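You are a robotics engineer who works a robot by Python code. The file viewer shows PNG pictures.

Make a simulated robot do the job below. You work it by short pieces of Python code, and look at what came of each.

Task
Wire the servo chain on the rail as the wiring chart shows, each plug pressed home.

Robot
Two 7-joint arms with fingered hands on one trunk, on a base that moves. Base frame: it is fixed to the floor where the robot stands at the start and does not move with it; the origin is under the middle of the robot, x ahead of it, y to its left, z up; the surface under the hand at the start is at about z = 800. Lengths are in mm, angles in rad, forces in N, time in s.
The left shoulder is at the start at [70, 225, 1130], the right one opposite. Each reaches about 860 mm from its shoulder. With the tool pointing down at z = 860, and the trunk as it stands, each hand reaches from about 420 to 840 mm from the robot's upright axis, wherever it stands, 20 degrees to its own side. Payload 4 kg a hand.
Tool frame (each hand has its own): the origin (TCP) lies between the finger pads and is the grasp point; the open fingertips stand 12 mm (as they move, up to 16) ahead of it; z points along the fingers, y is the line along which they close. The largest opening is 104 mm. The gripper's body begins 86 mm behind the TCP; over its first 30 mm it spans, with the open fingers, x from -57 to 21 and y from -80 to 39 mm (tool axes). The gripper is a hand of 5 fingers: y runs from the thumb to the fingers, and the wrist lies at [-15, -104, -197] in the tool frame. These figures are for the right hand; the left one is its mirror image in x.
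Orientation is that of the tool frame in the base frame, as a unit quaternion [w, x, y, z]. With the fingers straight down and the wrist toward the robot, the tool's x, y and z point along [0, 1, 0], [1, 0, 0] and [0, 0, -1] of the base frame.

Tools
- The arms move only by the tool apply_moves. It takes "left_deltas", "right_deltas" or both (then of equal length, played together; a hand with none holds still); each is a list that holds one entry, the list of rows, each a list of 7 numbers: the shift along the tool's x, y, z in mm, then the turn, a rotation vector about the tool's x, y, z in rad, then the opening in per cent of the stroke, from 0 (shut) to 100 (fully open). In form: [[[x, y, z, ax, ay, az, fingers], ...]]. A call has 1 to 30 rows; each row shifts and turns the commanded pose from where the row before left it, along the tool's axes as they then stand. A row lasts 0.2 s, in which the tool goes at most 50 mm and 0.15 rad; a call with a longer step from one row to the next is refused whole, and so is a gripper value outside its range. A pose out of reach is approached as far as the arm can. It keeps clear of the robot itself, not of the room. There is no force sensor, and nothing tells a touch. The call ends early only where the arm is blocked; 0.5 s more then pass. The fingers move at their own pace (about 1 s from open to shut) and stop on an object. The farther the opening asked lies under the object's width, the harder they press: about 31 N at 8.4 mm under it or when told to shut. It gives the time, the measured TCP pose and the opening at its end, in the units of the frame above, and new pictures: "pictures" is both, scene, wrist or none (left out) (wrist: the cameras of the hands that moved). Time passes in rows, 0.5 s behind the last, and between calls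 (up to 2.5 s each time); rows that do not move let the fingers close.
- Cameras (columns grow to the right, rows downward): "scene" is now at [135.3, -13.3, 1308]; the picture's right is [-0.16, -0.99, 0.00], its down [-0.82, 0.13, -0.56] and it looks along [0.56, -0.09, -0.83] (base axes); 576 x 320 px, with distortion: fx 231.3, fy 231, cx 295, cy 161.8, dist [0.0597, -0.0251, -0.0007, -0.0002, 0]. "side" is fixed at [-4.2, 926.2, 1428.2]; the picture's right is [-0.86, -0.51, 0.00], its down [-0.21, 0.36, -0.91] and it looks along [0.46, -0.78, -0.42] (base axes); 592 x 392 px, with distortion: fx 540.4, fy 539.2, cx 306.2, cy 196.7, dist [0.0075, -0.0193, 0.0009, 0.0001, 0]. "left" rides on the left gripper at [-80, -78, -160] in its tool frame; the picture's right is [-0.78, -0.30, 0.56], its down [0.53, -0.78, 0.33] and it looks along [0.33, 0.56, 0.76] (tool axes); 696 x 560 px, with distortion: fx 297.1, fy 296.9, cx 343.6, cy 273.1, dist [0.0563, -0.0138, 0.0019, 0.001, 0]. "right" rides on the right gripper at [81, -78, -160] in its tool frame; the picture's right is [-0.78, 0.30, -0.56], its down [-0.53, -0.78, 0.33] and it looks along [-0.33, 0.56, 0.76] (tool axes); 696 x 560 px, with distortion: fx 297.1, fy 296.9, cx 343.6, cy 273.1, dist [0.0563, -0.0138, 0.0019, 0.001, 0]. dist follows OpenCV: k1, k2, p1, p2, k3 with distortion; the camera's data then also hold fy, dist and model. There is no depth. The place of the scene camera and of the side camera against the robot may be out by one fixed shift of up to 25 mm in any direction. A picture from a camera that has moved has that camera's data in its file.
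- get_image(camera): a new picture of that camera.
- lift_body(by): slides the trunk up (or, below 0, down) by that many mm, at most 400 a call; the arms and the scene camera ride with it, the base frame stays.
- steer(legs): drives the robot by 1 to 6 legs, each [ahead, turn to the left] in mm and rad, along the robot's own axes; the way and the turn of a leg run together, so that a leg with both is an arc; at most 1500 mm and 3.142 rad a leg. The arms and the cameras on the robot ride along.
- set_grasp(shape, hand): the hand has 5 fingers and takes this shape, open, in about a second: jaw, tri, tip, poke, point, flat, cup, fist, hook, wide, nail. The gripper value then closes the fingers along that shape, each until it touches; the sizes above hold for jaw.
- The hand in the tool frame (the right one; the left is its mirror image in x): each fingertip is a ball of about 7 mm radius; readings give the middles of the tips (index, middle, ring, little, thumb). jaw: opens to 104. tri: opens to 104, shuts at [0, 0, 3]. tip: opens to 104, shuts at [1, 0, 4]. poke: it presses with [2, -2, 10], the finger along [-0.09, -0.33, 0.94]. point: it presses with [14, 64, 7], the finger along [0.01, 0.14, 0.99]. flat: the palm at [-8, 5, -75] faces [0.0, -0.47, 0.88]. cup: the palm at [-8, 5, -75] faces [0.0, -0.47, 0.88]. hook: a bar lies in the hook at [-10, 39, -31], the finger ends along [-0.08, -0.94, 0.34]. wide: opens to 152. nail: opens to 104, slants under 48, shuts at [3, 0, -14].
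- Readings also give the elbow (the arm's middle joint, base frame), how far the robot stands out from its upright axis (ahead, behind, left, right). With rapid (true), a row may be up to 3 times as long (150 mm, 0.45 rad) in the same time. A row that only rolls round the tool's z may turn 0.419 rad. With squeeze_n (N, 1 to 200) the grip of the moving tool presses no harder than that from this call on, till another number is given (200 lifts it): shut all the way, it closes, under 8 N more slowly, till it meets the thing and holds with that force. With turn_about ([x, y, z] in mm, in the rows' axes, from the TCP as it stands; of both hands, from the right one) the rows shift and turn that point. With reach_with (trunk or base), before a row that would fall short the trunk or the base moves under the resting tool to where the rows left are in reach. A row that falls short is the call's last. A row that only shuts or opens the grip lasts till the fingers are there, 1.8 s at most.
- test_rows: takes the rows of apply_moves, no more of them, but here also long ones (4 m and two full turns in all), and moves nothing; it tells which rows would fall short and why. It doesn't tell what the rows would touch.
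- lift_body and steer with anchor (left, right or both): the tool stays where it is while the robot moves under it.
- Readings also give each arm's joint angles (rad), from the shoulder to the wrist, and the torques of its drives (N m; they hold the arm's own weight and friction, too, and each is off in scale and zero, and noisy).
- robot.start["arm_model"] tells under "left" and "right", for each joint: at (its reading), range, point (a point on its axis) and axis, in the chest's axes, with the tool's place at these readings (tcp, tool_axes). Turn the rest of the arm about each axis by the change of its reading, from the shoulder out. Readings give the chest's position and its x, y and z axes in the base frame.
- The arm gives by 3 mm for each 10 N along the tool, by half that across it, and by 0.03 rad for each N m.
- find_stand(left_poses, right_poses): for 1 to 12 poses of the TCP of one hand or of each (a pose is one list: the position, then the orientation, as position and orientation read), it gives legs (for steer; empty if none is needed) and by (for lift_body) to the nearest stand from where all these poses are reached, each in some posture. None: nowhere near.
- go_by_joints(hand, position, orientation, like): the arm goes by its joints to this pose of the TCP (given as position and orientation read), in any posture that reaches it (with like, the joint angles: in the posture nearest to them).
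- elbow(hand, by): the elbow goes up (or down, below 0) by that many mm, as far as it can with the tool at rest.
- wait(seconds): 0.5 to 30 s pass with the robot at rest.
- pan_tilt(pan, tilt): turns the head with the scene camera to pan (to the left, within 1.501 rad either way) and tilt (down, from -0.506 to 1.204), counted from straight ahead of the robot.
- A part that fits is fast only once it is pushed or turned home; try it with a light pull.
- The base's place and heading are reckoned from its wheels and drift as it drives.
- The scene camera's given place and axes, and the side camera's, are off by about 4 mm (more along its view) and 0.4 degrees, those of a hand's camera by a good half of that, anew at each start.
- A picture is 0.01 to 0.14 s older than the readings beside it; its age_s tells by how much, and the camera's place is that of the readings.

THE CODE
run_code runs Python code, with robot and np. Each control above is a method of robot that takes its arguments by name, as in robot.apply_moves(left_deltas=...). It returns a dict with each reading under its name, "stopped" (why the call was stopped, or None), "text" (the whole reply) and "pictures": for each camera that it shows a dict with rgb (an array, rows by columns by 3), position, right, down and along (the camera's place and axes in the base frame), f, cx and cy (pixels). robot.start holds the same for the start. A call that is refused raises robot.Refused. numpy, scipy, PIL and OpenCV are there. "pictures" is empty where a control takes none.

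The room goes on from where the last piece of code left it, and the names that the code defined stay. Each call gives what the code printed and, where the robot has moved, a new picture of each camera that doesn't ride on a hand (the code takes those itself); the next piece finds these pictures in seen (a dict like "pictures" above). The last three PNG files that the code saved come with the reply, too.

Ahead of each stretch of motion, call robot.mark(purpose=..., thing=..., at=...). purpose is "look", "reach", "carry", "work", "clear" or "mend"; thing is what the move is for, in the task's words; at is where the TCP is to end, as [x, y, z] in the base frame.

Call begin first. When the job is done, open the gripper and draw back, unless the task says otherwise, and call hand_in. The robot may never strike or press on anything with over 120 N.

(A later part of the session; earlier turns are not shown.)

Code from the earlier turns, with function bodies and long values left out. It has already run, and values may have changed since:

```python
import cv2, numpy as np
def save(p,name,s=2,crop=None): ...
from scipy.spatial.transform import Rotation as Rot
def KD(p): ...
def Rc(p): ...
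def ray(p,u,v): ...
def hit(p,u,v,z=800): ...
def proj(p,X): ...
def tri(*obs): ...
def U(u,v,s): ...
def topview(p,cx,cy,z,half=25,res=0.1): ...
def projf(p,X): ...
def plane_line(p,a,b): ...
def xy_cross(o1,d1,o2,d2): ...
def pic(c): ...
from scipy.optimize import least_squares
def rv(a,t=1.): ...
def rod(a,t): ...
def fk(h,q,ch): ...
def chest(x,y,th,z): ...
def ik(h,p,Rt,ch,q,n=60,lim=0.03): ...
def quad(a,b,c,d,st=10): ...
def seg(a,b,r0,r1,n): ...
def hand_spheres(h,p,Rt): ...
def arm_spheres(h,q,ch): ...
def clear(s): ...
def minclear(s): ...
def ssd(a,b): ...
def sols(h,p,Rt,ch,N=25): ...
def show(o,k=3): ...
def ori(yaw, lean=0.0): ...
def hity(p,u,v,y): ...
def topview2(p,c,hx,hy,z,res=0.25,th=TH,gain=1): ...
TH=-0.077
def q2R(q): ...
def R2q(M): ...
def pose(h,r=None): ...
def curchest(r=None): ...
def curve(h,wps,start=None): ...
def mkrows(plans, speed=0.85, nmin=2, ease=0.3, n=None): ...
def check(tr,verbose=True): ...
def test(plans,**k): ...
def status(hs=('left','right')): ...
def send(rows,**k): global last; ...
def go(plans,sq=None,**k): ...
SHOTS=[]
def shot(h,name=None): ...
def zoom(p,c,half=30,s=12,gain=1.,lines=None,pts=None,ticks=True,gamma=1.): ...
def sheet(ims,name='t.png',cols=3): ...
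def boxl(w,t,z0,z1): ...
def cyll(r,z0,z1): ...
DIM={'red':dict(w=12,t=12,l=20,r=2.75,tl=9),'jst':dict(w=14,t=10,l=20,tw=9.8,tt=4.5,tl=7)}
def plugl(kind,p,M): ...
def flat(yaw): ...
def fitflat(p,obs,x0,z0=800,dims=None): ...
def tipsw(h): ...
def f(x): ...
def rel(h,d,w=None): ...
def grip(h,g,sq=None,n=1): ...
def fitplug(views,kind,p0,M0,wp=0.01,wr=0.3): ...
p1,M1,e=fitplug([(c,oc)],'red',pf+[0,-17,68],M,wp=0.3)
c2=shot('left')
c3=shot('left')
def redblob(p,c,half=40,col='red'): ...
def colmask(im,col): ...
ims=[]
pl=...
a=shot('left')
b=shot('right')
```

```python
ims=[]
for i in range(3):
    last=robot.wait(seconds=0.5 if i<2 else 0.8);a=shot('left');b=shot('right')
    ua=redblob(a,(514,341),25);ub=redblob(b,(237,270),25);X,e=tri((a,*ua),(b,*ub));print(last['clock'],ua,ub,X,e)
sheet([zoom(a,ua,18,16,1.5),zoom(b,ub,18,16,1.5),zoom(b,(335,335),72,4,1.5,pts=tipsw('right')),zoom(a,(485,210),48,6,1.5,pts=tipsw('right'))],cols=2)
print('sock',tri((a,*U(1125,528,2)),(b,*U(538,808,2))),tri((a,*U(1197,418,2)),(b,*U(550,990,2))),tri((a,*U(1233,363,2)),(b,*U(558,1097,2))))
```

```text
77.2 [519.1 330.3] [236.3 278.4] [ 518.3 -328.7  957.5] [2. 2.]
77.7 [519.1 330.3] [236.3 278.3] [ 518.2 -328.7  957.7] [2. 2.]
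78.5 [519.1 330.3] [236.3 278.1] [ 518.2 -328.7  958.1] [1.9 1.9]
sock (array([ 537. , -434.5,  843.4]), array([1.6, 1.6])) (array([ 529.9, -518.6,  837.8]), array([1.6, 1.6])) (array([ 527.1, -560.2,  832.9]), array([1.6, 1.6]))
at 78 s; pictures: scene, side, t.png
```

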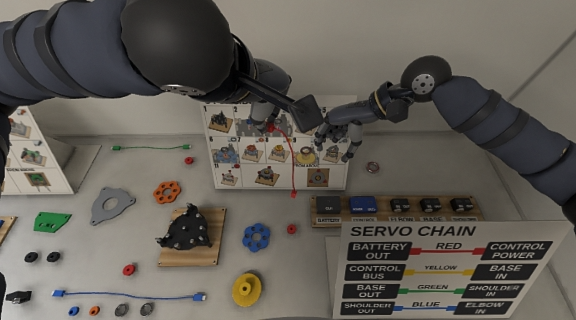

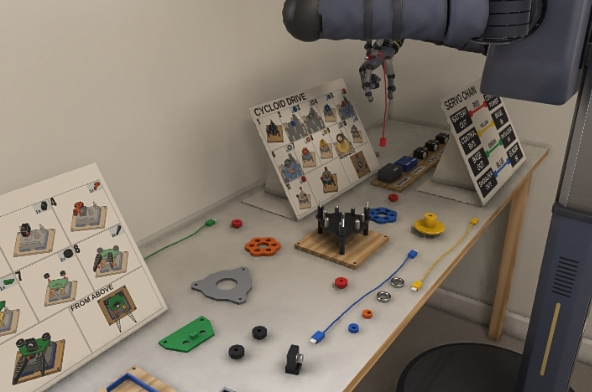

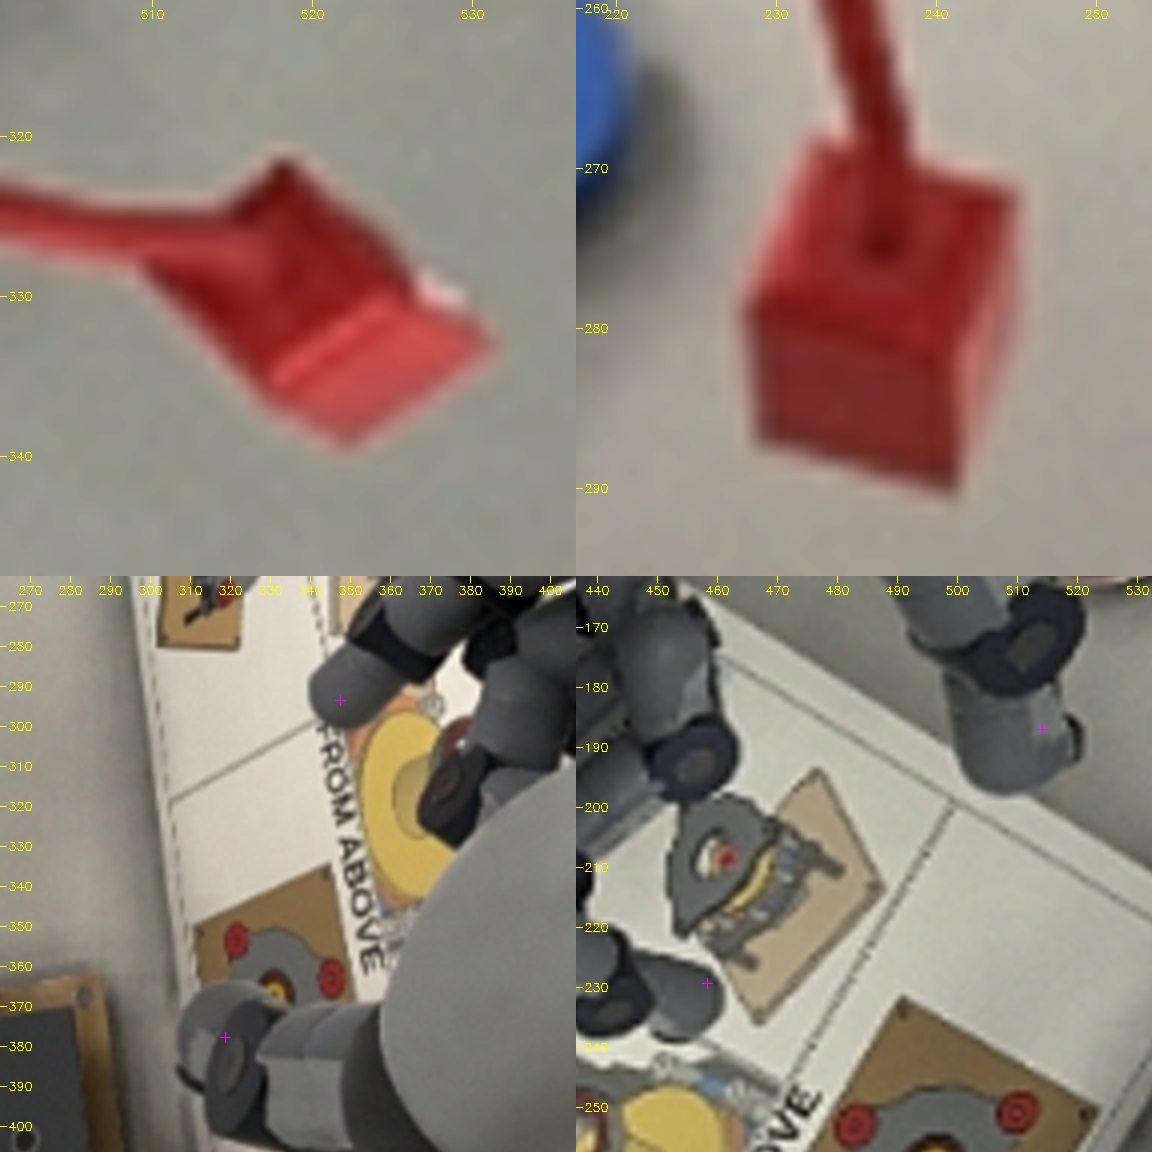

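```python
EX=np.array([np.cos(TH),np.sin(TH),0]);EY=np.array([-np.sin(TH),np.cos(TH),0]);EZ=np.array([0,0,1.])
MNT={'left':np.zeros(6),'right':np.zeros(6)}
def cam(p):
    # corrected copy of a shot: mount correction (camera axes) and the shot's own correction
    q=dict(p);x=MNT[p['hand']]+p.get('d',np.zeros(6));R0=Rc(p)
    q['position']=p['position']+R0@x[:3];M=R0@rv(x[3:]);q['right'],q['down'],q['along']=M.T;return q
def gray(p):
    if 'g' not in p:p['g']=p['rgb'].astype(np.float32).mean(2)
    return p['g']
def patch(p,X,e1,e2,h1,h2,res,img=None):
    a=np.arange(-h1,h1+1e-6,res);b=np.arange(-h2,h2+1e-6,res);A,B=np.meshgrid(a,b)
    W=X+A.reshape(-1,1)*e1+B.reshape(-1,1)*e2;uv=projf(p,W).astype(np.float32).reshape(len(b),len(a),2)
    ok=((W-p['position'])@p['along']>20).all() and uv.min()>1 and uv[...,0].max()<694 and uv[...,1].max()<558 and np.linalg.norm(X-p['position'])*0.55<(X-p['position'])@p['along']
    return cv2.remap(gray(p) if img is None else img,uv[...,0],uv[...,1],cv2.INTER_CUBIC),ok
def gsd(p,X,e1,e2):
    u=projf(p,[X,X+e1,X+e2]);s=np.linalg.svd(u[1:]-u[0])[1];return 1/s[1]
def match(pr,Xr,p,X,e1,e2,h1,h2,srch=7,res=0.4):
    T,ok1=patch(pr,Xr,e1,e2,h1,h2,res);I,ok2=patch(p,X,e1,e2,h1+srch,h2+srch,res)
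    if not(ok1 and ok2):return None
    g1,g2=gsd(pr,Xr,e1,e2),gsd(p,X,e1,e2)
    if g2>3.2:return None
    sg=0.55*np.sqrt(abs(g1**2-g2**2))/res+1e-3
    if g1<g2:T=cv2.GaussianBlur(T,(0,0),sg)
    else:I=cv2.GaussianBlur(I,(0,0),sg)
    C=cv2.matchTemplate(I,T,cv2.TM_CCOEFF_NORMED);j,i=np.unravel_index(C.argmax(),C.shape)
    if not(0<j<C.shape[0]-1 and 0<i<C.shape[1]-1):return None
    di=(C[j,i-1]-C[j,i+1])/(2*(C[j,i-1]-2*C[j,i]+C[j,i+1]));dj=(C[j-1,i]-C[j+1,i])/(2*(C[j-1,i]-2*C[j,i]+C[j+1,i]))
    sh=np.array([(i+di)*res-srch,(j+dj)*res-srch]);return C[j,i],projf(p,X+sh[0]*e1+sh[1]*e2)[0],sh
LM=[]
def addlm(name,X,e1,e2,h1,h2,ref):
    X=np.array(X,float);LM.append(dict(n=name,X=X,e1=e1,e2=e2,h=(h1,h2),ref=ref,uv=projf(cam(SHOTS[ref]),X)[0],obs={}))
cA,cB,cC=np.array([630.9,-83.3,804]),np.array([586.5,-500.4,804.6]),np.array([735.6,-516.1,1064.4])
c1=(cB-cA)/np.linalg.norm(cB-cA);c2_=cC-cB;c2_-=c1*(c2_@c1);c2_/=np.linalg.norm(c2_)
cen=cA+c1*210+c2_*150
I,_=patch(cam(SHOTS[0]),cen,c1,c2_,200,140,1.0)
pts=cv2.goodFeaturesToTrack(cv2.GaussianBlur(I,(0,0),1.5),45,0.05,32,blockSize=15)[:,0]
for k,(u,v) in enumerate(pts):addlm('cyc%d'%k,cen+(u-200)*c1+(v-140)*c2_,c1,c2_,14,14,0)
R1=cam(SHOTS[1])
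for n,uv,z,h in [('lBAT1',(75,748),810,(14,10)),('lBAT2',(135,772),810,(14,10)),('lCON1',(240,803),810,(14,10)),('lCON2',(295,825),810,(14,10)),('lELB1',(388,853),810,(14,10)),('lELB2',(435,873),810,(14,10)),('lBAS1',(492,892),810,(14,10)),('lBAS2',(527,906),810,(14,10)),('lSHO1',(580,924),810,(14,10)),('lSHO2',(614,937),810,(14,10)),
   ('bat',(157,687),842,(7,7)),('tOUT',(132,718),842,(14,5.2)),('pwr',(287,738),836,(7,7)),('bus',(341,758),836,(9,7)),('tPWR',(266,768),836,(14,5.2)),('tBUS',(323,788),836,(13,5.2)),
   ('ein',(436,796),839,(8.8,6)),('tE',(440,823),839,(18,5.2)),('bin',(532,835),839,(8.8,6)),('bout',(557,845),839,(8.8,6)),('tB',(538,860),839,(18,5.2))]:
    addlm(n,hit(R1,*U(*uv,2),z),-EY,-EX,*h,1)
def observe(p,thr=0.85,srch=7.2):
    q=cam(p);n=0
    for l in LM:
        if l['ref']==p['id']:l['obs'][p['id']]=l['uv'];continue
        pr=cam(SHOTS[l['ref']]);o,d=ray(pr,*l['uv']);nn=np.cross(l['e1'],l['e2']);Xr=o+d*((l['X']-o)@nn)/(d@nn)
        m=match(pr,Xr,q,l['X'],l['e1'],l['e2'],*l['h'],srch=srch);l['obs'].pop(p['id'],None)
        if m and m[0]>thr:l['obs'][p['id']]=m[1];n+=1
    return n
def BA(ids,verbose=True):
    ls=[l for l in LM if len([i for i in l['obs'] if i in ids])>=2];ix={i:k for k,i in enumerate(ids)};ns=len(ids)
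    O=[(k,i,l['obs'][i]) for k,l in enumerate(ls) for i in l['obs'] if i in ix]
    R0=np.array([Rc(SHOTS[i]) for i in ids]);P0=np.array([SHOTS[i]['position'] for i in ids]);hi=np.array([SHOTS[i]['hand']=='right' for i in ids])*1
    ok=np.array([o[0] for o in O]);oi=np.array([ix[o[1]] for o in O]);ou=np.array([o[2] for o in O]);p=SHOTS[0];k1,k2,p1,p2,_=p['dist']
    sm=np.array([2,2,2.5,.005,.005,.005]);sd_=np.array([.6,.6,.6,.002,.002,.002])
    def f(x):
        m=x[:12].reshape(2,6)*sm;d=x[12:12+6*ns].reshape(ns,6)*sd_;X=x[12+6*ns:].reshape(-1,3);t=m[hi]+d
        Rr=R0@Rot.from_rotvec(t[:,3:]).as_matrix();Pp=P0+np.einsum('nij,nj->ni',R0,t[:,:3])
        Xc=np.einsum('ni,nij->nj',X[ok]-Pp[oi],Rr[oi]);u=Xc[:,0]/Xc[:,2];v=Xc[:,1]/Xc[:,2];r2=u*u+v*v;g=1+k1*r2+k2*r2*r2
        e=np.stack([p['f']*(u*g+2*p1*u*v+p2*(r2+2*u*u))+p['cx'],p['fy']*(v*g+p1*(r2+2*v*v)+2*p2*u*v)+p['cy']],1)-ou
        e=e/0.2;e=e/np.sqrt(np.sqrt(1+(e**2).sum(1,keepdims=True)/4))
        return np.r_[x[:12+6*ns],e.ravel()]
    x0=np.r_[(MNT['left']/sm),(MNT['right']/sm),np.concatenate([SHOTS[i].get('d',np.zeros(6))/sd_ for i in ids]),np.concatenate([l['X'] for l in ls])]
    s=least_squares(f,x0,method='trf',max_nfev=15);x=s.x
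    MNT['left'],MNT['right']=x[:12].reshape(2,6)*sm
    for k,i in enumerate(ids):SHOTS[i]['d']=x[12+6*k:18+6*k]*sd_
    for k,l in enumerate(ls):l['X']=x[12+6*ns+3*k:15+6*ns+3*k].copy()
    if verbose:
        sg=np.sqrt(np.diag(np.linalg.pinv(s.jac.T@s.jac)))[:12].reshape(2,6)*sm
        for k,h in enumerate(MNT):print(h,MNT[h][:3],MNT[h][3:]*1e3,'+-',sg[k,:3],sg[k,3:]*1e3)
        e=s.fun[12+6*ns:].reshape(-1,2)*.2
        for k,i in enumerate(ids):print(i,SHOTS[i]['hand'],(oi==k).sum(),np.sqrt((e[oi==k]**2).mean()).round(2) if (oi==k).any() else '',SHOTS[i]['d'][:3],SHOTS[i]['d'][3:]*1e3)
def lm(n):return next(l for l in LM if l['n']==n)
BAI=[0,1,c3['id'],a['id'],b['id']]
for it in range(2):
    print([observe(SHOTS[i]) for i in BAI]);BA(BAI,it==1)
for l in LM[45:]:print(l['n'],l['X'],len(l['obs']))
```

```text
[1, 20, 8, 37, 36]
code28:13: RuntimeWarning: overflow encountered in cast
  W=X+A.reshape(-1,1)*e1+B.reshape(-1,1)*e2;uv=projf(p,W).astype(np.float32).reshape(len(b),len(a),2)
[1, 20, 7, 36, 37]
left [ 1.7 -3.3 -0.4] [-1.5  2.3  1. ] +- [1.3 0.9 1.3] [2.7 2.3 2.1]
right [-0.4 -1.3  2.3] [-7.   2.2 -0.1] +- [1.  1.3 1.4] [2.3 2.6 2.3]
0 left 46 0.02 [ 0.2 -0.3 -0. ] [ 0.   0.5 -0.4]
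1 right 30 0.03 [ 0.   0.1 -0.2] [-0.1  0.2  0.4]
7 left 7 0.02 [-0.2  0.2 -0.2] [-0.7  0.1  0.5]
14 left 36 0.03 [ 0.2 -0.1  0.2] [ 0.5 -0.3  0.1]
15 right 37 0.04 [-0.1 -0.2  0.3] [-1.   0.1 -0.4]
lBAT1 [ 491.1 -414.3  815. ] 3
lBAT2 [ 486.2 -450.4  815.1] 3
lCON1 [ 483.2 -515.8  815. ] 3
lCON2 [ 478.9 -553.9  810. ] 1
lELB1 [ 476.  -625.1  810. ] 1
lELB2 [ 470.7 -666.3  810. ] 1
lBAS1 [ 467.7 -718.1  810. ] 1
lBAS2 [ 464.2 -752.5  810. ] 1
lSHO1 [ 461.1 -806.7  810. ] 1
lSHO2 [ 458.1 -844.   810. ] 1
bat [ 535.8 -435.7  847.4] 4
tOUT [ 514.3 -434.9  846.8] 3
pwr [ 529.1 -520.4  839.2] 2
bus [ 526.7 -560.1  836.8] 2
tPWR [ 507.2 -518.6  837. ] 3
tBUS [ 504.5 -558.9  836.9] 2
ein [ 519.8 -637.6  839.2] 2
tE [ 503.8 -647.3  839. ] 1
bin [ 514.1 -725.   839. ] 1
bout [ 512.4 -750.1  839. ] 1
tB [ 497.8 -737.5  839. ] 1
at 78 s; pictures: none, as the robot has not moved
```

```python
from scipy.ndimage import map_coordinates
from scipy.spatial import ConvexHull
from scipy.optimize import minimize
import warnings;warnings.filterwarnings('ignore')
DIM['red'].update(l=21.5,bv=1.2,l1=20.);DIM['jst'].update(l=21.5,bv=1.2,l1=20.)
def bodyv(kind):
    d=DIM[kind];c=np.array([[-1,-1],[1,-1],[1,1],[-1,1.]])
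    return np.vstack([np.c_[c*[d['w']/2,d['t']/2],np.zeros(4)],np.c_[c*[d['w']/2,d['t']/2],np.full(4,-d['l1'])],np.c_[c*[d['w']/2-d['bv'],d['t']/2-d['bv']],np.full(4,-d['l'])]])
def chroma(p,col):
    k='ch'+col
    if k not in p:
        im=p['rgb'].astype(np.float32);r,g,b_=im[...,0],im[...,1],im[...,2]
        p[k]={'red':r-g,'green':g-(r+b_)/2,'blue':b_-r,'yellow':(r+g)/2-b_}[col];p['m'+col]=colmask(p['rgb'],col).astype(np.float32)
    return p[k],p['m'+col]
def kindof(col):return 'red' if col=='red' else 'jst'
def coarse(views,col,p0,M0,sp=8.,sr=0.35):
    V=bodyv(kindof(col));G=[]
    for q in views:
        c=projf(q,p0-M0[:,2]*10)[0];h=int(28*300/np.linalg.norm(p0-q['position']))+6;Y,X=np.mgrid[int(c[1])-h:int(c[1])+h,int(c[0])-h:int(c[0])+h]
        m=chroma(q,col)[1];G.append((np.c_[X.ravel(),Y.ravel()],m[np.clip(Y,0,m.shape[0]-1),np.clip(X,0,m.shape[1]-1)].ravel()))
    def f(x):
        M=rv(x[3:]*sr)@M0;o=p0-M0[:,2]*10+x[:3]*sp+M[:,2]*10;e=[x*1.0]
        for q,(pts,m) in zip(views,G):
            eq=ConvexHull(projf(q,V@M.T+o)).equations;dd=(pts@eq[:,:2].T+eq[:,2]).max(1);e.append(1/(1+np.exp(np.clip(dd/0.5,-30,30)))-m)
        return np.concatenate(e)
    x=least_squares(f,np.zeros(6),diff_step=None,x_scale=.1).x;M=rv(x[3:]*sr)@M0
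    return p0-M0[:,2]*10+x[:3]*sp+M[:,2]*10,M
def edgeobs(q,col,p,M,W=2.):
    V=bodyv(kindof(col));uv=projf(q,V@M.T+p);hv=ConvexHull(uv).vertices;cen=uv.mean(0);ch,mk=chroma(q,col);out=[];s=np.arange(-W-1,W+1.01,0.25)
    for i,j in zip(hv,np.roll(hv,-1)):
        d=uv[j]-uv[i];Ln=np.linalg.norm(d)
        if Ln<3.5:continue
        n=np.array([d[1],-d[0]])/Ln;n*=np.sign(n@((uv[i]+uv[j])/2-cen))
        for t in np.linspace(1.3/Ln,1-1.3/Ln,max(2,int(Ln/1.3))):
            u=uv[i]+t*d;xy=u+s[:,None]*n;pr=map_coordinates(ch,[xy[:,1],xy[:,0]],order=1);mm=map_coordinates(mk,[xy[:,1],xy[:,0]],order=1)
            if mm[:4].mean()<0.55 or mm[-3:].mean()>0.45:continue
            hi,lo=pr[:4].mean(),pr[-3:].mean()
            if hi-lo<12:continue
            e=s[0]+(np.clip((pr-lo)/(hi-lo),0,1).sum()-.5)*.25
            if abs(e)<W:out.append((V[i]+t*(V[j]-V[i]),n,u+e*n))
    return out
def silfit(views,col,p0,M0,sp=5.,sr=0.2,extra=None,it=4,verbose=True):
    p,M=p0.copy(),M0.copy();x=np.zeros(6);c0=p0-M0[:,2]*10
    def PM(x):
        M=rv(x[3:])@M0;return c0+x[:3]+M[:,2]*10,M
    for k in range(it):
        E=[edgeobs(q,col,p,M) for q in views];E=[(q,*map(np.array,zip(*e))) for q,e in zip(views,E) if e]
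        def f(x):
            p,M=PM(x);e=[x[:3]/sp,x[3:]/sr]
            for q,X,n,u in E:
                r=((projf(q,X@M.T+p)-u)*n).sum(1)/0.35;e.append(r/(1+r*r/2)**.25)
            if extra:e.append(extra(p,M))
            return np.concatenate(e)
        s=least_squares(f,x,x_scale=[1,1,1,.05,.05,.05]);x=s.x;p,M=PM(x)
    C=np.linalg.inv(s.jac.T@s.jac)
    if verbose:print('n',[len(e[1]) for e in E],'rms',(s.fun[6:].std()*.35).round(2),'front',p,'axis',M[:,2].round(3).tolist(),'w',M[:,0].round(3).tolist(),'sd',np.sqrt(np.diag(C))[:3].round(2).tolist(),np.degrees(np.sqrt(np.diag(C))[3:]))
    return p,M
def plugl(kind,p,M):
    d=DIM[kind];V=bodyv(kind);ls=[V[[0,1,2,3,0]],V[[4,5,6,7,4]]]+[V[[i,i+4,i+8]] for i in range(4)]+(cyll(d['r'],0,d['tl'])[1:] if kind=='red' else boxl(d['tw'],d['tt'],0,d['tl']))
    return [l@M.T+p for l in ls]
def down(yaw):
    # plug pointing down, thickness axis at this plan angle (deg, table frame)
    y=np.radians(yaw)+TH;t=np.array([np.cos(y),np.sin(y),0]);a_=-EZ;return np.array([np.cross(t,a_),t,a_]).T
A,B=cam(a),cam(b);X,e=tri((A,*ua),(B,*ub));print(X,e)
pB,MB=coarse([A,B],'red',X+[0,0,-10],down(70));pB,MB=silfit([A,B],'red',pB,MB)
print('t yaw',np.degrees(np.arctan2(MB[1,1],MB[0,1])-TH))
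sheet([zoom(A,ua,18,16,1.5,plugl('red',pB,MB)),zoom(B,ub,18,16,1.5,plugl('red',pB,MB)),zoom(B,(335,335),72,4,1.5,pts=tipsw('right')),zoom(A,(485,210),48,6,1.5,pts=tipsw('right'))],cols=2)
```

```text
[ 517.8 -331.7  960.4] [0.4 0.4]
n [41, 45] rms 0.21 front [ 517.9 -330.7  947.4] axis [0.004, 0.095, -0.995] w [-0.913, 0.406, 0.036] sd [0.05, 0.09, 0.23] [0.4 0.4 0.7]
t yaw 70.24472244757051
at 78 s; pictures: t.png
```

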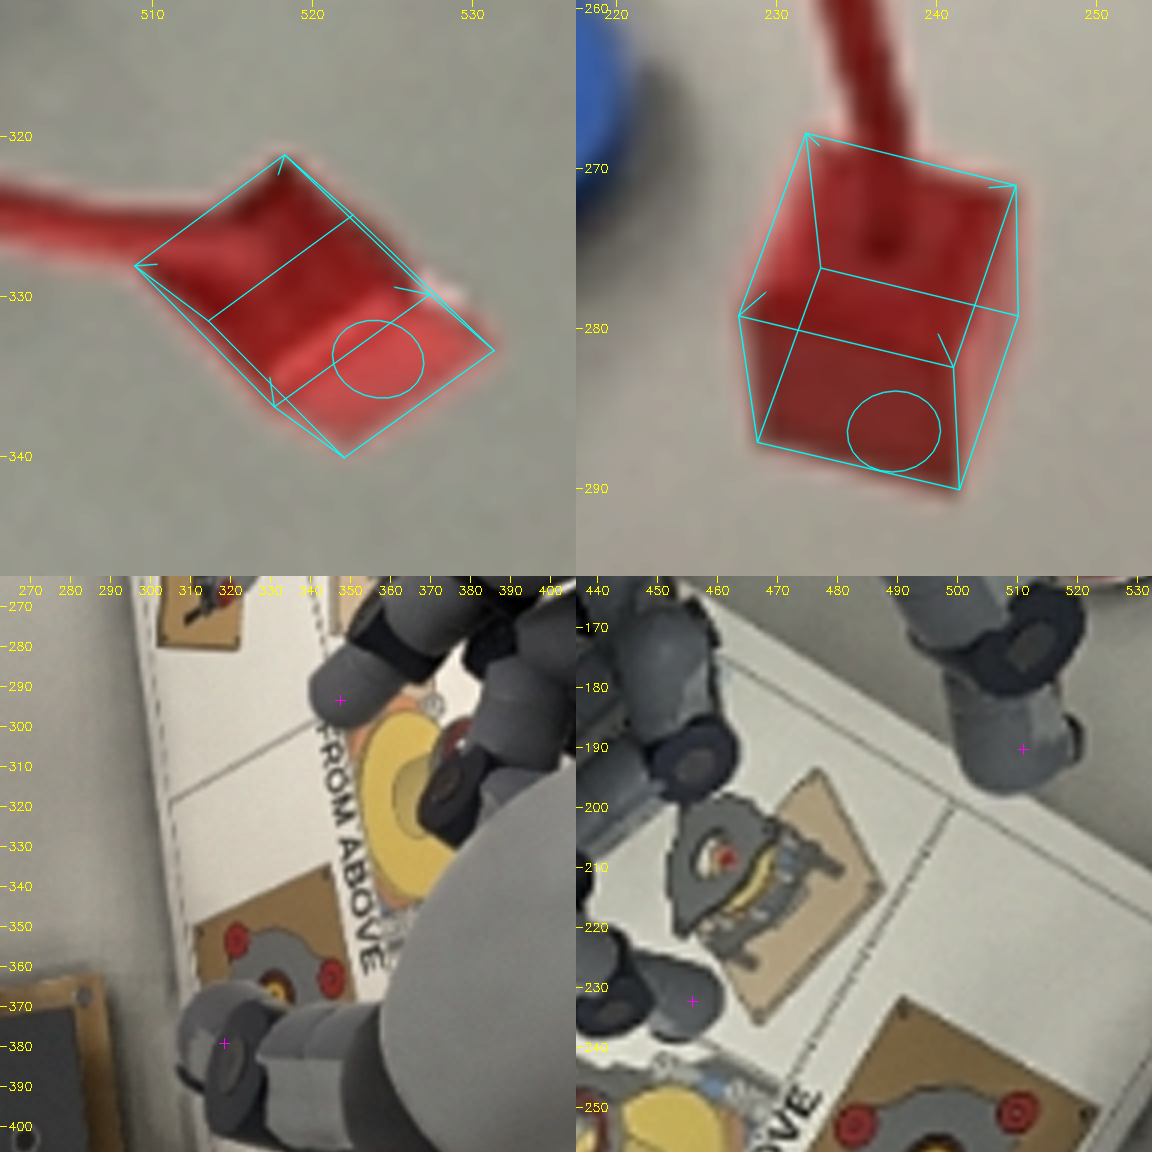

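```python
def grasp_pose(pf,M,beta,back=12.,pinch=(0,0,3.3)):
    Rt=M@rv([0,-np.radians(beta),0]);return pf-M[:,2]*back-Rt@np.array(pinch),Rt
tg,Rg=grasp_pose(pB,MB,-21);print(tg)
def swivel(h,q,p,Rt,ch,dz):
    q=np.array(q,float);z0=fk(h,q,ch)[2][3][2]
    for i in range(200):
        pp,RR,pts,axs=fk(h,q,ch)
        if (pts[3][2]-z0)*np.sign(dz)>=abs(dz):break
        J=np.vstack([np.cross(axs,pp-pts).T/300,axs.T]);n=np.linalg.svd(J)[2][-1];gz=np.cross(axs[:3],pts[3]-pts[:3])[:,2]@n[:3]
        q,_=ik(h,p,Rt,ch,q+n*0.03*np.sign(gz*dz))
    return q
ch=curchest()
for dz in (0,80,130):
    q=swivel('right',last['right_joint angles'],*pose('right'),ch,dz) if dz else np.array(last['right_joint angles'])
    p0,R0=pose('right');print('dz',dz,np.round(q,2).tolist())
    for p1,R1_ in [(tg,Rg),(np.array([529,-520,920.]),ori(70,-21)),(np.array([529,-520,852.]),ori(70,-21))]:
        for s in np.linspace(0,1,6)[1:]:q,e=ik('right',p0+(p1-p0)*s,R0@rv(Rot.from_matrix(R0.T@R1_).as_rotvec(),s),ch,q)
        p0,R0=p1,R1_;print('   ',{k:round(v) for k,v in clear(arm_spheres('right',q,ch)).items() if v<150},np.round(q,2).tolist(),fk('right',q,ch)[2][3])
```

```text
[ 518.9 -332.6  962.3]
dz 0 [0.87, 0.76, -0.95, 1.9, 1.52, -1.19, -0.05]
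    {'chart': -14, 'cyc': 97} [0.7, 0.58, -1.08, 1.83, 1.42, -1.03, -0.21] [ 358.3 -720.2 1107.9]
    {'chart': 13, 'cyc': 55, 'wallR': 148} [0.62, 0.9, -0.97, 1.69, 1.7, -1.12, -0.67] [ 294.5 -798.  1150. ]
    {'chart': -26, 'cyc': 26} [0.55, 0.82, -1.0, 1.52, 1.69, -1.05, -0.82] [ 295.4 -778.1 1123.4]
dz 80 [1.24, 0.86, -1.44, 1.89, 1.72, -0.9, -0.06]
    {'chart': 63, 'cyc': 97} [1.05, 0.66, -1.53, 1.83, 1.63, -0.72, -0.19] [ 401.8 -744.4 1184.4]
    {'chart': 55, 'cyc': 55, 'wallR': 133} [0.96, 0.98, -1.45, 1.69, 1.93, -0.9, -0.74] [ 323.1 -814.8 1207.7]
    {'chart': 16, 'cyc': 26} [0.86, 0.89, -1.46, 1.52, 1.95, -0.84, -0.89] [ 329.6 -795.7 1175.3]
dz 130 [1.5, 0.86, -1.76, 1.89, 1.87, -0.73, -0.12]
    {'chart': 72, 'cyc': 97} [1.27, 0.64, -1.81, 1.83, 1.8, -0.54, -0.24] [ 427.4 -742.4 1234.4]
    {'chart': 74, 'cyc': 55, 'wallR': 133} [1.16, 0.98, -1.71, 1.69, 2.07, -0.79, -0.8] [ 339.9 -816.2 1237.3]
    {'chart': 39, 'cyc': 26} [1.02, 0.89, -1.71, 1.52, 2.11, -0.74, -0.96] [ 349.  -797.3 1201.4]
at 78 s; pictures: none, as the robot has not moved
```

```python
robot.mark(purpose='reach',thing='red cable, hanging plug',at=[float(v) for v in tg])
last=robot.elbow(hand='right',by=140);print(last['stopped']);status(['right'])
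pl={'right':[(tg-MB[:,0]*38-MB[:,2]*22,Rg,40),(tg,Rg,32)]}
rows,tr=mkrows(pl,speed=0.5);cl=check(tr)
if cl[0]>25:
    go(pl,speed=0.5);a=shot('left');b=shot('right')
    for p in (a,b):print(observe(p));BAI.append(p['id'])
    BA(BAI)
    A,B=cam(a),cam(b);pB2,MB2=silfit([A,B],'red',pB,MB)
    sheet([zoom(A,pB2,36,10,1.5,plugl('red',pB2,MB2),tipsw('right')),zoom(B,pB2,45,8,1.5,plugl('red',pB2,MB2),tipsw('right'))],cols=2)
    print([(t-pB2)@MB2 for t in tipsw('right')])
```

```text
None
right [570.6, -426.2, 1048.7] open 45.6 q [1.506, 0.855, -1.787, 1.89, 1.883, -0.71, -0.129] elb [391.5, -791.0, 1302.8]
rows 8 ikerr 0.0001 mutual 108
  right clear (72, 'chart', 8) low 950 q [1.28, 0.63, -1.84, 1.82, 1.83, -0.52, -0.26] elbow [ 429.2 -740.4 1241.3]
right err [-0.4  2.5  1.3] [-0.02, -0.27, 0.26]
right [518.5, -330.1, 963.6] open 30.7 q [1.306, 0.634, -1.848, 1.838, 1.834, -0.513, -0.255] elb [428.5, -742.3, 1241.8]
32
18
left [ 1.9 -3.6 -0.2] [-1.5  2.2  1. ] +- [1.2 0.8 1.2] [2.4 2.  1.9]
right [ 0.  -1.1  2.6] [-7.4  2.3  0.2] +- [0.9 1.2 1.2] [2.  2.2 2.1]
0 left 46 0.03 [ 0.2 -0.4 -0.1] [-0.2  0.6 -0.5]
1 right 31 0.03 [-0.   0.1 -0.2] [ 0.4  0.5 -0. ]
7 left 7 0.04 [-0.3  0.2 -0.2] [-1.  -0.1  0.8]
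14 left 36 0.03 [ 0.1 -0.1  0.1] [ 0.5 -0.1 -0.1]
15 right 37 0.04 [-0.3  0.1  0.1] [-0.8  0.  -0.8]
16 left 32 0.02 [ 0.1 -0.1  0.1] [ 0.4 -0.1 -0.1]
17 right 18 0.05 [ 0.3 -0.3  0.2] [-0.7 -0.1  0.9]
n [41, 69] rms 0.17 front [ 518.  -334.1  946. ] axis [0.016, 0.069, -0.997] w [-0.905, 0.426, 0.015] sd [0.06, 0.08, 0.22] [0.3 0.3 0.4]
[array([  3.5,  28.9, -14.1]), array([  1.9, -20.1, -14.3])]
at 82 s; pictures: scene, side, t.png
```

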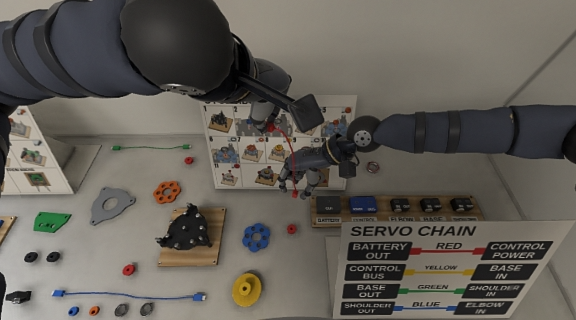

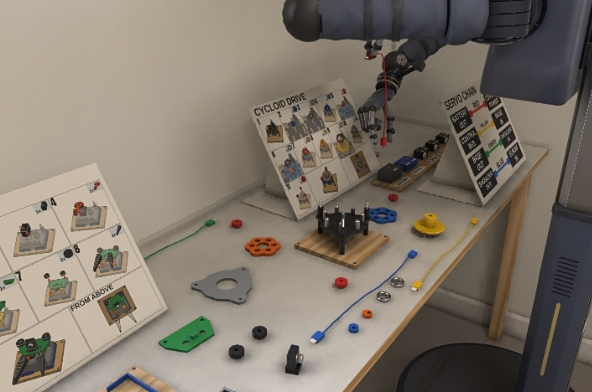

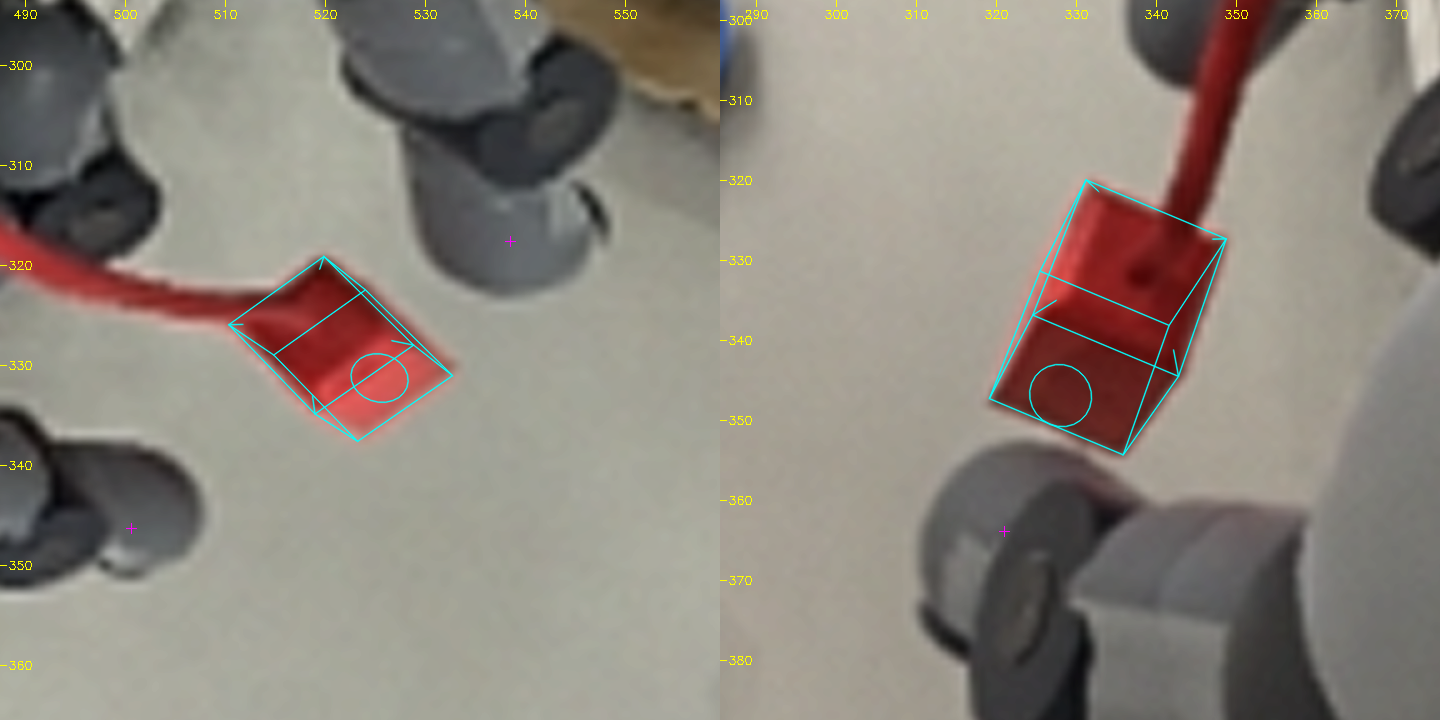

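```python
import inspect
SDS=np.array([.6,.6,.6,.002,.002,.002])
def BA(ids,verbose=True,sd_=None,show=None):
    sd_=SDS if sd_ is None else sd_
    ls=[l for l in LM if len([i for i in l['obs'] if i in ids])>=2];ix={i:k for k,i in enumerate(ids)};ns=len(ids)
    O=[(k,i,l['obs'][i]) for k,l in enumerate(ls) for i in l['obs'] if i in ix]
    R0=np.array([Rc(SHOTS[i]) for i in ids]);P0=np.array([SHOTS[i]['position'] for i in ids]);hi=np.array([SHOTS[i]['hand']=='right' for i in ids])*1
    ok=np.array([o[0] for o in O]);oi=np.array([ix[o[1]] for o in O]);ou=np.array([o[2] for o in O]);p=SHOTS[0];k1,k2,p1,p2,_=p['dist']
    sm=np.array([2,2,2.5,.005,.005,.005])
    def res(t,X):
        Rr=R0@Rot.from_rotvec(t[:,3:]).as_matrix();Pp=P0+np.einsum('nij,nj->ni',R0,t[:,:3])
        Xc=np.einsum('ni,nij->nj',X[ok]-Pp[oi],Rr[oi]);u=Xc[:,0]/Xc[:,2];v=Xc[:,1]/Xc[:,2];r2=u*u+v*v;g=1+k1*r2+k2*r2*r2
        return np.stack([p['f']*(u*g+2*p1*u*v+p2*(r2+2*u*u))+p['cx'],p['fy']*(v*g+p1*(r2+2*v*v)+2*p2*u*v)+p['cy']],1)-ou
    x=np.r_[(MNT['left']/sm),(MNT['right']/sm),np.concatenate([np.clip(SHOTS[i].get('d',np.zeros(6))/sd_,-3,3) for i in ids]),np.concatenate([l['X'] for l in ls])];npar=12+6*ns;no=len(O);ar=np.arange(no)
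    for it in range(8):
        t=(x[:12].reshape(2,6)*sm)[hi]+x[12:npar].reshape(ns,6)*sd_;X=x[npar:].reshape(-1,3);e=res(t,X);J=np.zeros((no,2,len(x)))
        for j in range(6):
            h=1e-3 if j<3 else 1e-6;t2=t.copy();t2[:,j]+=h;D=(res(t2,X)-e)/h;J[ar,:,hi[oi]*6+j]=D*sm[j];J[ar,:,12+oi*6+j]=D*sd_[j]
        for j in range(3):
            X2=X.copy();X2[:,j]+=1e-3;J[ar,:,npar+ok*3+j]=(res(t,X2)-e)/1e-3
        w=1/0.12/np.sqrt(1+(e**2).sum(1)/0.3**2);Jw=(J*w[:,None,None]).reshape(-1,len(x));ew=(e*w[:,None]).ravel()
        pr=np.r_[np.ones(npar),np.zeros(len(x)-npar)];H=Jw.T@Jw+np.diag(pr+(1-pr)*2e-3);x=x-np.linalg.solve(H,Jw.T@ew+pr*x)
    MNT['left'],MNT['right']=x[:12].reshape(2,6)*sm
    for k,i in enumerate(ids):SHOTS[i]['d']=x[12+6*k:18+6*k]*sd_
    for k,l in enumerate(ls):l['X']=x[npar+3*k:npar+3+3*k].copy()
    if verbose:
        sg=np.sqrt(np.diag(np.linalg.inv(H)))[:12].reshape(2,6)*sm
        for k,h in enumerate(MNT):print(h,MNT[h][:3],MNT[h][3:]*1e3,'+-',sg[k,:3],sg[k,3:]*1e3)
        for k,i in enumerate(ids):
            if show is None or k>=len(ids)-show:print(i,SHOTS[i]['hand'],(oi==k).sum(),np.sqrt((e[oi==k]**2).mean()).round(2) if (oi==k).any() else '',SHOTS[i]['d'][:3].round(2).tolist(),SHOTS[i]['d'][3:]*1e3)
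BA(BAI,sd_=np.array([.04,.04,.04,1e-4,1e-4,1e-4]))
for l in LM[45:]:
    if len(l['obs'])>1:print(l['n'],l['X'],len(l['obs']))
for s in SHOTS:print(s['id'],s['hand'],(s['position']-s['tcp'][0])@s['tcp'][1],Rot.from_matrix(s['tcp'][1].T@Rc(s)).as_rotvec()*1e3)
```

```text
left [ 3.3 -3.5  2.4] [-0.6  5.3  3.2] +- [0.3 0.3 0.4] [0.4 0.7 0.4]
right [-0.7  1.1  4.8] [-8.5  2.5  2.8] +- [0.2 0.4 0.3] [0.5 0.4 0.5]
0 left 46 0.05 [0.02, 0.01, -0.02] [-0.1  0.1 -0. ]
1 right 31 0.04 [-0.01, -0.02, -0.01] [ 0.1 -0.   0. ]
7 left 7 0.04 [-0.01, 0.04, 0.02] [-0.1 -0.   0. ]
14 left 36 0.04 [-0.01, -0.03, -0.0] [ 0.1 -0.  -0. ]
15 right 37 0.07 [-0.1, 0.09, 0.04] [-0.3 -0.3 -0.1]
16 left 32 0.04 [-0.0, -0.02, 0.0] [ 0.1 -0.   0. ]
17 right 18 0.14 [0.11, -0.07, -0.03] [0.2 0.3 0.1]
lBAT1 [ 490.7 -415.2  810.3] 5
lBAT2 [ 485.7 -451.4  810.2] 4
lCON1 [ 482.5 -517.1  810.2] 4
lCON2 [ 477.4 -556.9  810. ] 2
bat [ 535.6 -436.8  842.5] 4
tOUT [ 514.  -435.9  842. ] 4
pwr [ 528.6 -521.9  834.2] 2
bus [ 526.1 -561.6  831.8] 2
tPWR [ 506.6 -520.   832.1] 4
tBUS [ 503.9 -560.4  832. ] 3
ein [ 519.  -639.3  834.4] 3
0 left [ -78.8  -78.2 -160.3] [ -675.2  -669.9 -2506.3]
1 right [  81.8  -76.2 -159.8] [-672.9  670.1 2506.2]
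2 left [ -79.7  -78.7 -160.4] [ -677.9  -673.2 -2506.1]
3 left [ -79.9  -79.1 -160.5] [ -672.9  -670.9 -2508. ]
4 left [ -79.9  -79.3 -158.6] [ -672.9  -674.3 -2505.9]
5 left [ -79.9  -79.3 -158.7] [ -672.9  -674.2 -2506.2]
6 left [ -80.3  -77.8 -159.4] [ -671.9  -672.3 -2505.5]
7 left [ -80.8  -77.8 -159.3] [ -674.2  -672.2 -2504.8]
8 left [ -79.7  -77.8 -160. ] [ -677.9  -668.8 -2506.3]
9 right [  80.6  -77.7 -159.9] [-673.   674.3 2504.5]
10 left [ -79.7  -77.7 -159.9] [ -677.9  -668.8 -2506.3]
11 right [  80.6  -77.7 -159.9] [-673.   674.3 2504.5]
12 left [ -79.7  -77.7 -159.9] [ -677.9  -668.8 -2506.3]
13 right [  80.6  -77.7 -159.9] [-673.   674.3 2504.5]
14 left [ -79.7  -77.8 -159.9] [ -677.9  -668.8 -2506.3]
15 right [  80.6  -77.7 -159.9] [-673.   674.2 2504.6]
16 left [ -79.3  -77.7 -159.8] [ -677.7  -668.8 -2506.2]
17 right [  78.8  -79.6 -159.5] [-671.8  672.9 2506.7]
at 82 s; pictures: none, as the robot has not moved
```

```python
SDS=np.array([.15,.15,.15,5e-4,5e-4,5e-4])
NM={'left':(np.array([-80.2,-78.2,-159.8]),rv(np.array([-674,-672,-2506])*1e-3)),'right':(np.array([80.4,-78.2,-159.8]),rv(np.array([-674,672,2506])*1e-3))}
def tcpof(p,h):
    Rt=Rc(p)@NM[h][1].T;return p['position']-Rt@NM[h][0],Rt
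PC={}
def pose(h,r=None):
    k=(h,id(last))
    if k not in PC:PC.clear() if len(PC)>20 else None;PC[k]=(tcpof(pic(h),h),last)
    p,M=PC[k][0];return p.copy(),M.copy()
def shot(h):
    p=dict(pic(h));p['hand']=h;p['tcp']=tcpof(p,h);p['id']=len(SHOTS);p['tips']=np.array(last[h+'_fingertips']);SHOTS.append(p);PC[(h,id(last))]=(p['tcp'],last);return p
def look(hs=('left','right'),ba=True,v=False):
    out=[shot(h) for h in hs]
    for p in out:
        if ba and observe(p)>=3:BAI.append(p['id'])
    if ba:BA(BAI,v,show=len(hs))
    return [cam(p) for p in out]
A,B=look(v=True);pB2,MB2=silfit([A,B],'red',pB2,MB2)
tw=[(t-pB2)@MB2 for t in tipsw('right')];print(tw,pose('right')[0])
mid=np.mean(tw,0);d=MB2@(np.array([0.3,0,-12])-mid);print(d)
go({'right':[rel('right',d)+(22,)]},nmin=2)
grip('right',0,sq=15)
A,B=look();pB3,MB3=silfit([A,B],'red',pB2,MB2)
sheet([zoom(A,pB3,36,10,1.5,plugl('red',pB3,MB3),tipsw('right')),zoom(B,pB3,45,8,1.5,plugl('red',pB3,MB3),tipsw('right'))],cols=2)
print([(t-pB3)@MB3 for t in tipsw('right')],(pose('right')[1].T@MB3).round(3).tolist())
```

```text
left [ 3.5 -3.7  1.4] [-0.4  3.4  2.5] +- [0.7 0.4 0.6] [0.9 0.8 0.7]
right [-0.6  0.5  4.1] [-8.6  3.3  2.2] +- [0.4 0.7 0.7] [0.8 0.8 0.8]
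18 left 31 0.02 [0.01, -0.02, 0.04] [ 0.2 -0.1 -0. ]
19 right 17 0.05 [0.09, -0.07, 0.01] [0.1 0.3 0.5]
n [40, 68] rms 0.2 front [ 517.9 -334.8  943.5] axis [0.015, 0.069, -0.998] w [-0.905, 0.426, 0.016] sd [0.06, 0.08, 0.22] [0.3 0.3 0.4]
[array([  2.6,  28.4, -15.7]), array([  1. , -20.6, -15.9])] [ 518.9 -331.7  962.6]
[-0.2 -3.9 -4.1]
right err [-0.6 -0.3 -0.2] [-0.06, 0.07, -0.04]
right [519.3, -334.5, 960.7] open 20.2 q [1.293, 0.641, -1.845, 1.833, 1.84, -0.515, -0.274] elb [428.4, -744.1, 1238.4]
right opening 6.4 [1.2, 8.7, 3.6] [0.0, -11.0, 2.9] [519.4, -334.6, 960.5]
n [39, 39] rms 0.23 front [ 518.5 -335.4  944. ] axis [0.022, 0.073, -0.997] w [-0.933, 0.359, 0.005] sd [0.07, 0.08, 0.26] [0.5 0.4 0.6]
[array([  2.4,   9.3, -11.6]), array([  2. , -10.4, -11.6])] [[0.924, 0.041, -0.381], [-0.05, 0.999, -0.013], [0.38, 0.031, 0.924]]
at 85 s; pictures: scene, side, t.png
```

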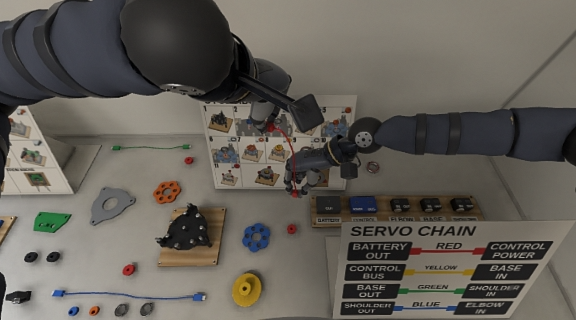

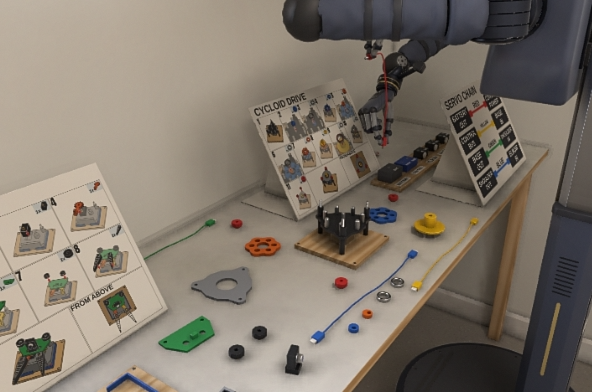

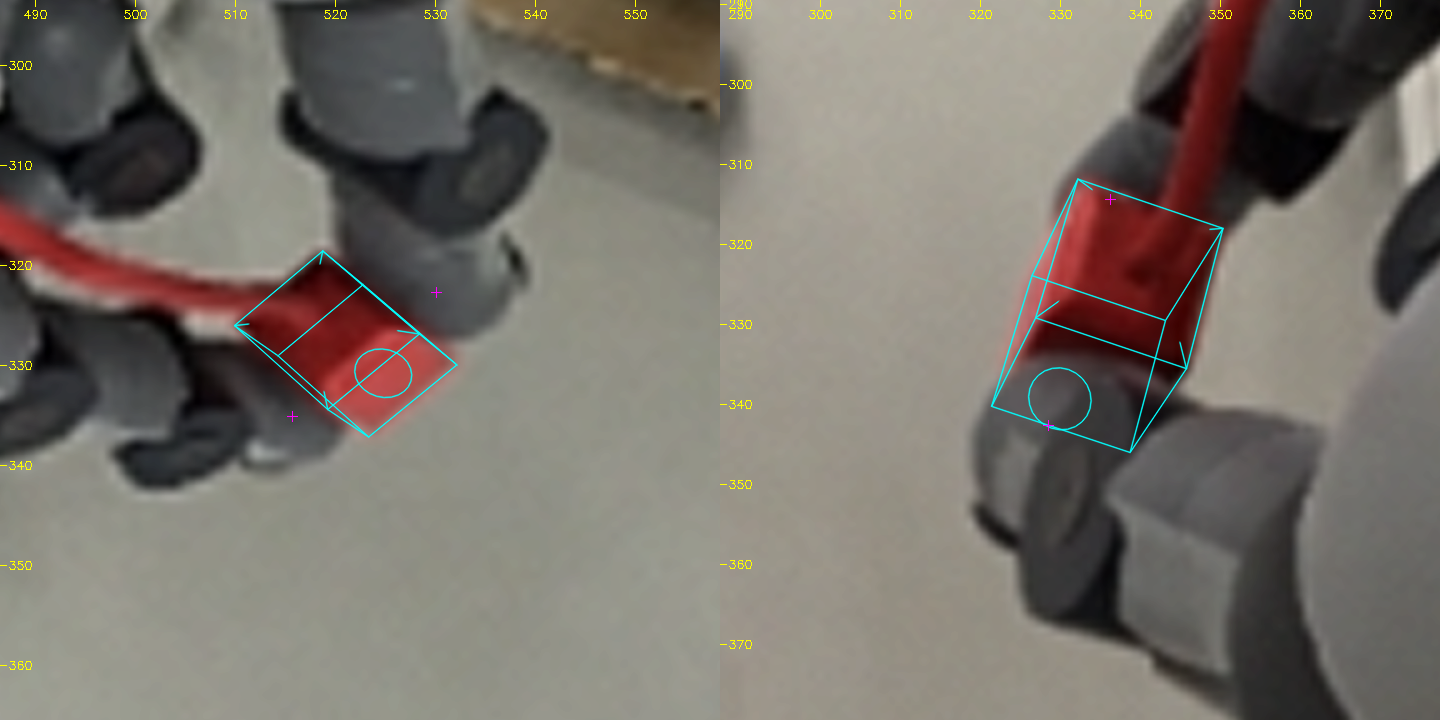

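```python
def inhand(h,p,M):
    t,Rt=pose(h);return Rt.T@(p-t),Rt.T@M
def world(h,IH):
    t,Rt=pose(h);return t+Rt@IH[0],Rt@IH[1]
def handfor(IH,p,M):
    Rt=M@IH[1].T;return p-Rt@IH[0],Rt
IHR=inhand('right',pB3,MB3)
# left: start from the first fit
t0,R0=c2['tcp'];IHL=(R0.T@(p1_:=np.array([717.9,211.8,874.8])-t0),R0.T@np.linalg.svd(M1)[0]@np.linalg.svd(M1)[2])
pA,MA=world('left',IHL)
oc=[((-1,1,1),(352.5,315)),((-1,-1,1),(368.5,316)),((1,-1,1),(372.7,331)),((-1,1,0),(339.3,330))]
pA,MA=silfit([A],'red',pA,MA,sp=2,it=6);IHL=inhand('left',pA,MA);print(IHL[0],IHL[1].round(2).tolist(),[(t-pA)@MA for t in tipsw('left')])
sheet([zoom(A,(352,332),36,12,1.5,plugl('red',pA,MA),tipsw('left'))])
SK={n:lm(n)['X'].copy() for n in ('bat','pwr','bus','ein')};print(SK)
```

```text
n [12] rms 0.15 front [ 550.5 -280.  1177.3] axis [0.531, 0.647, -0.547] w [-0.824, 0.544, -0.156] sd [1.21, 1.15, 1.44] [6.1 4.3 5.5]
[ 8.  -0.8 15.2] [[-0.04, 0.68, 0.73], [-0.99, -0.14, 0.08], [0.15, -0.72, 0.68]] [array([-13.2,   0.9, -13.8]), array([ 10.4,   5.1, -15.1])]
{'bat': array([ 535.7, -437.5,  843.1]), 'pwr': array([ 528.8, -522.4,  835. ]), 'bus': array([ 526.3, -562.2,  832.7]), 'ein': array([ 519.3, -639.9,  835.3])}
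at 85 s; pictures: t.png
```

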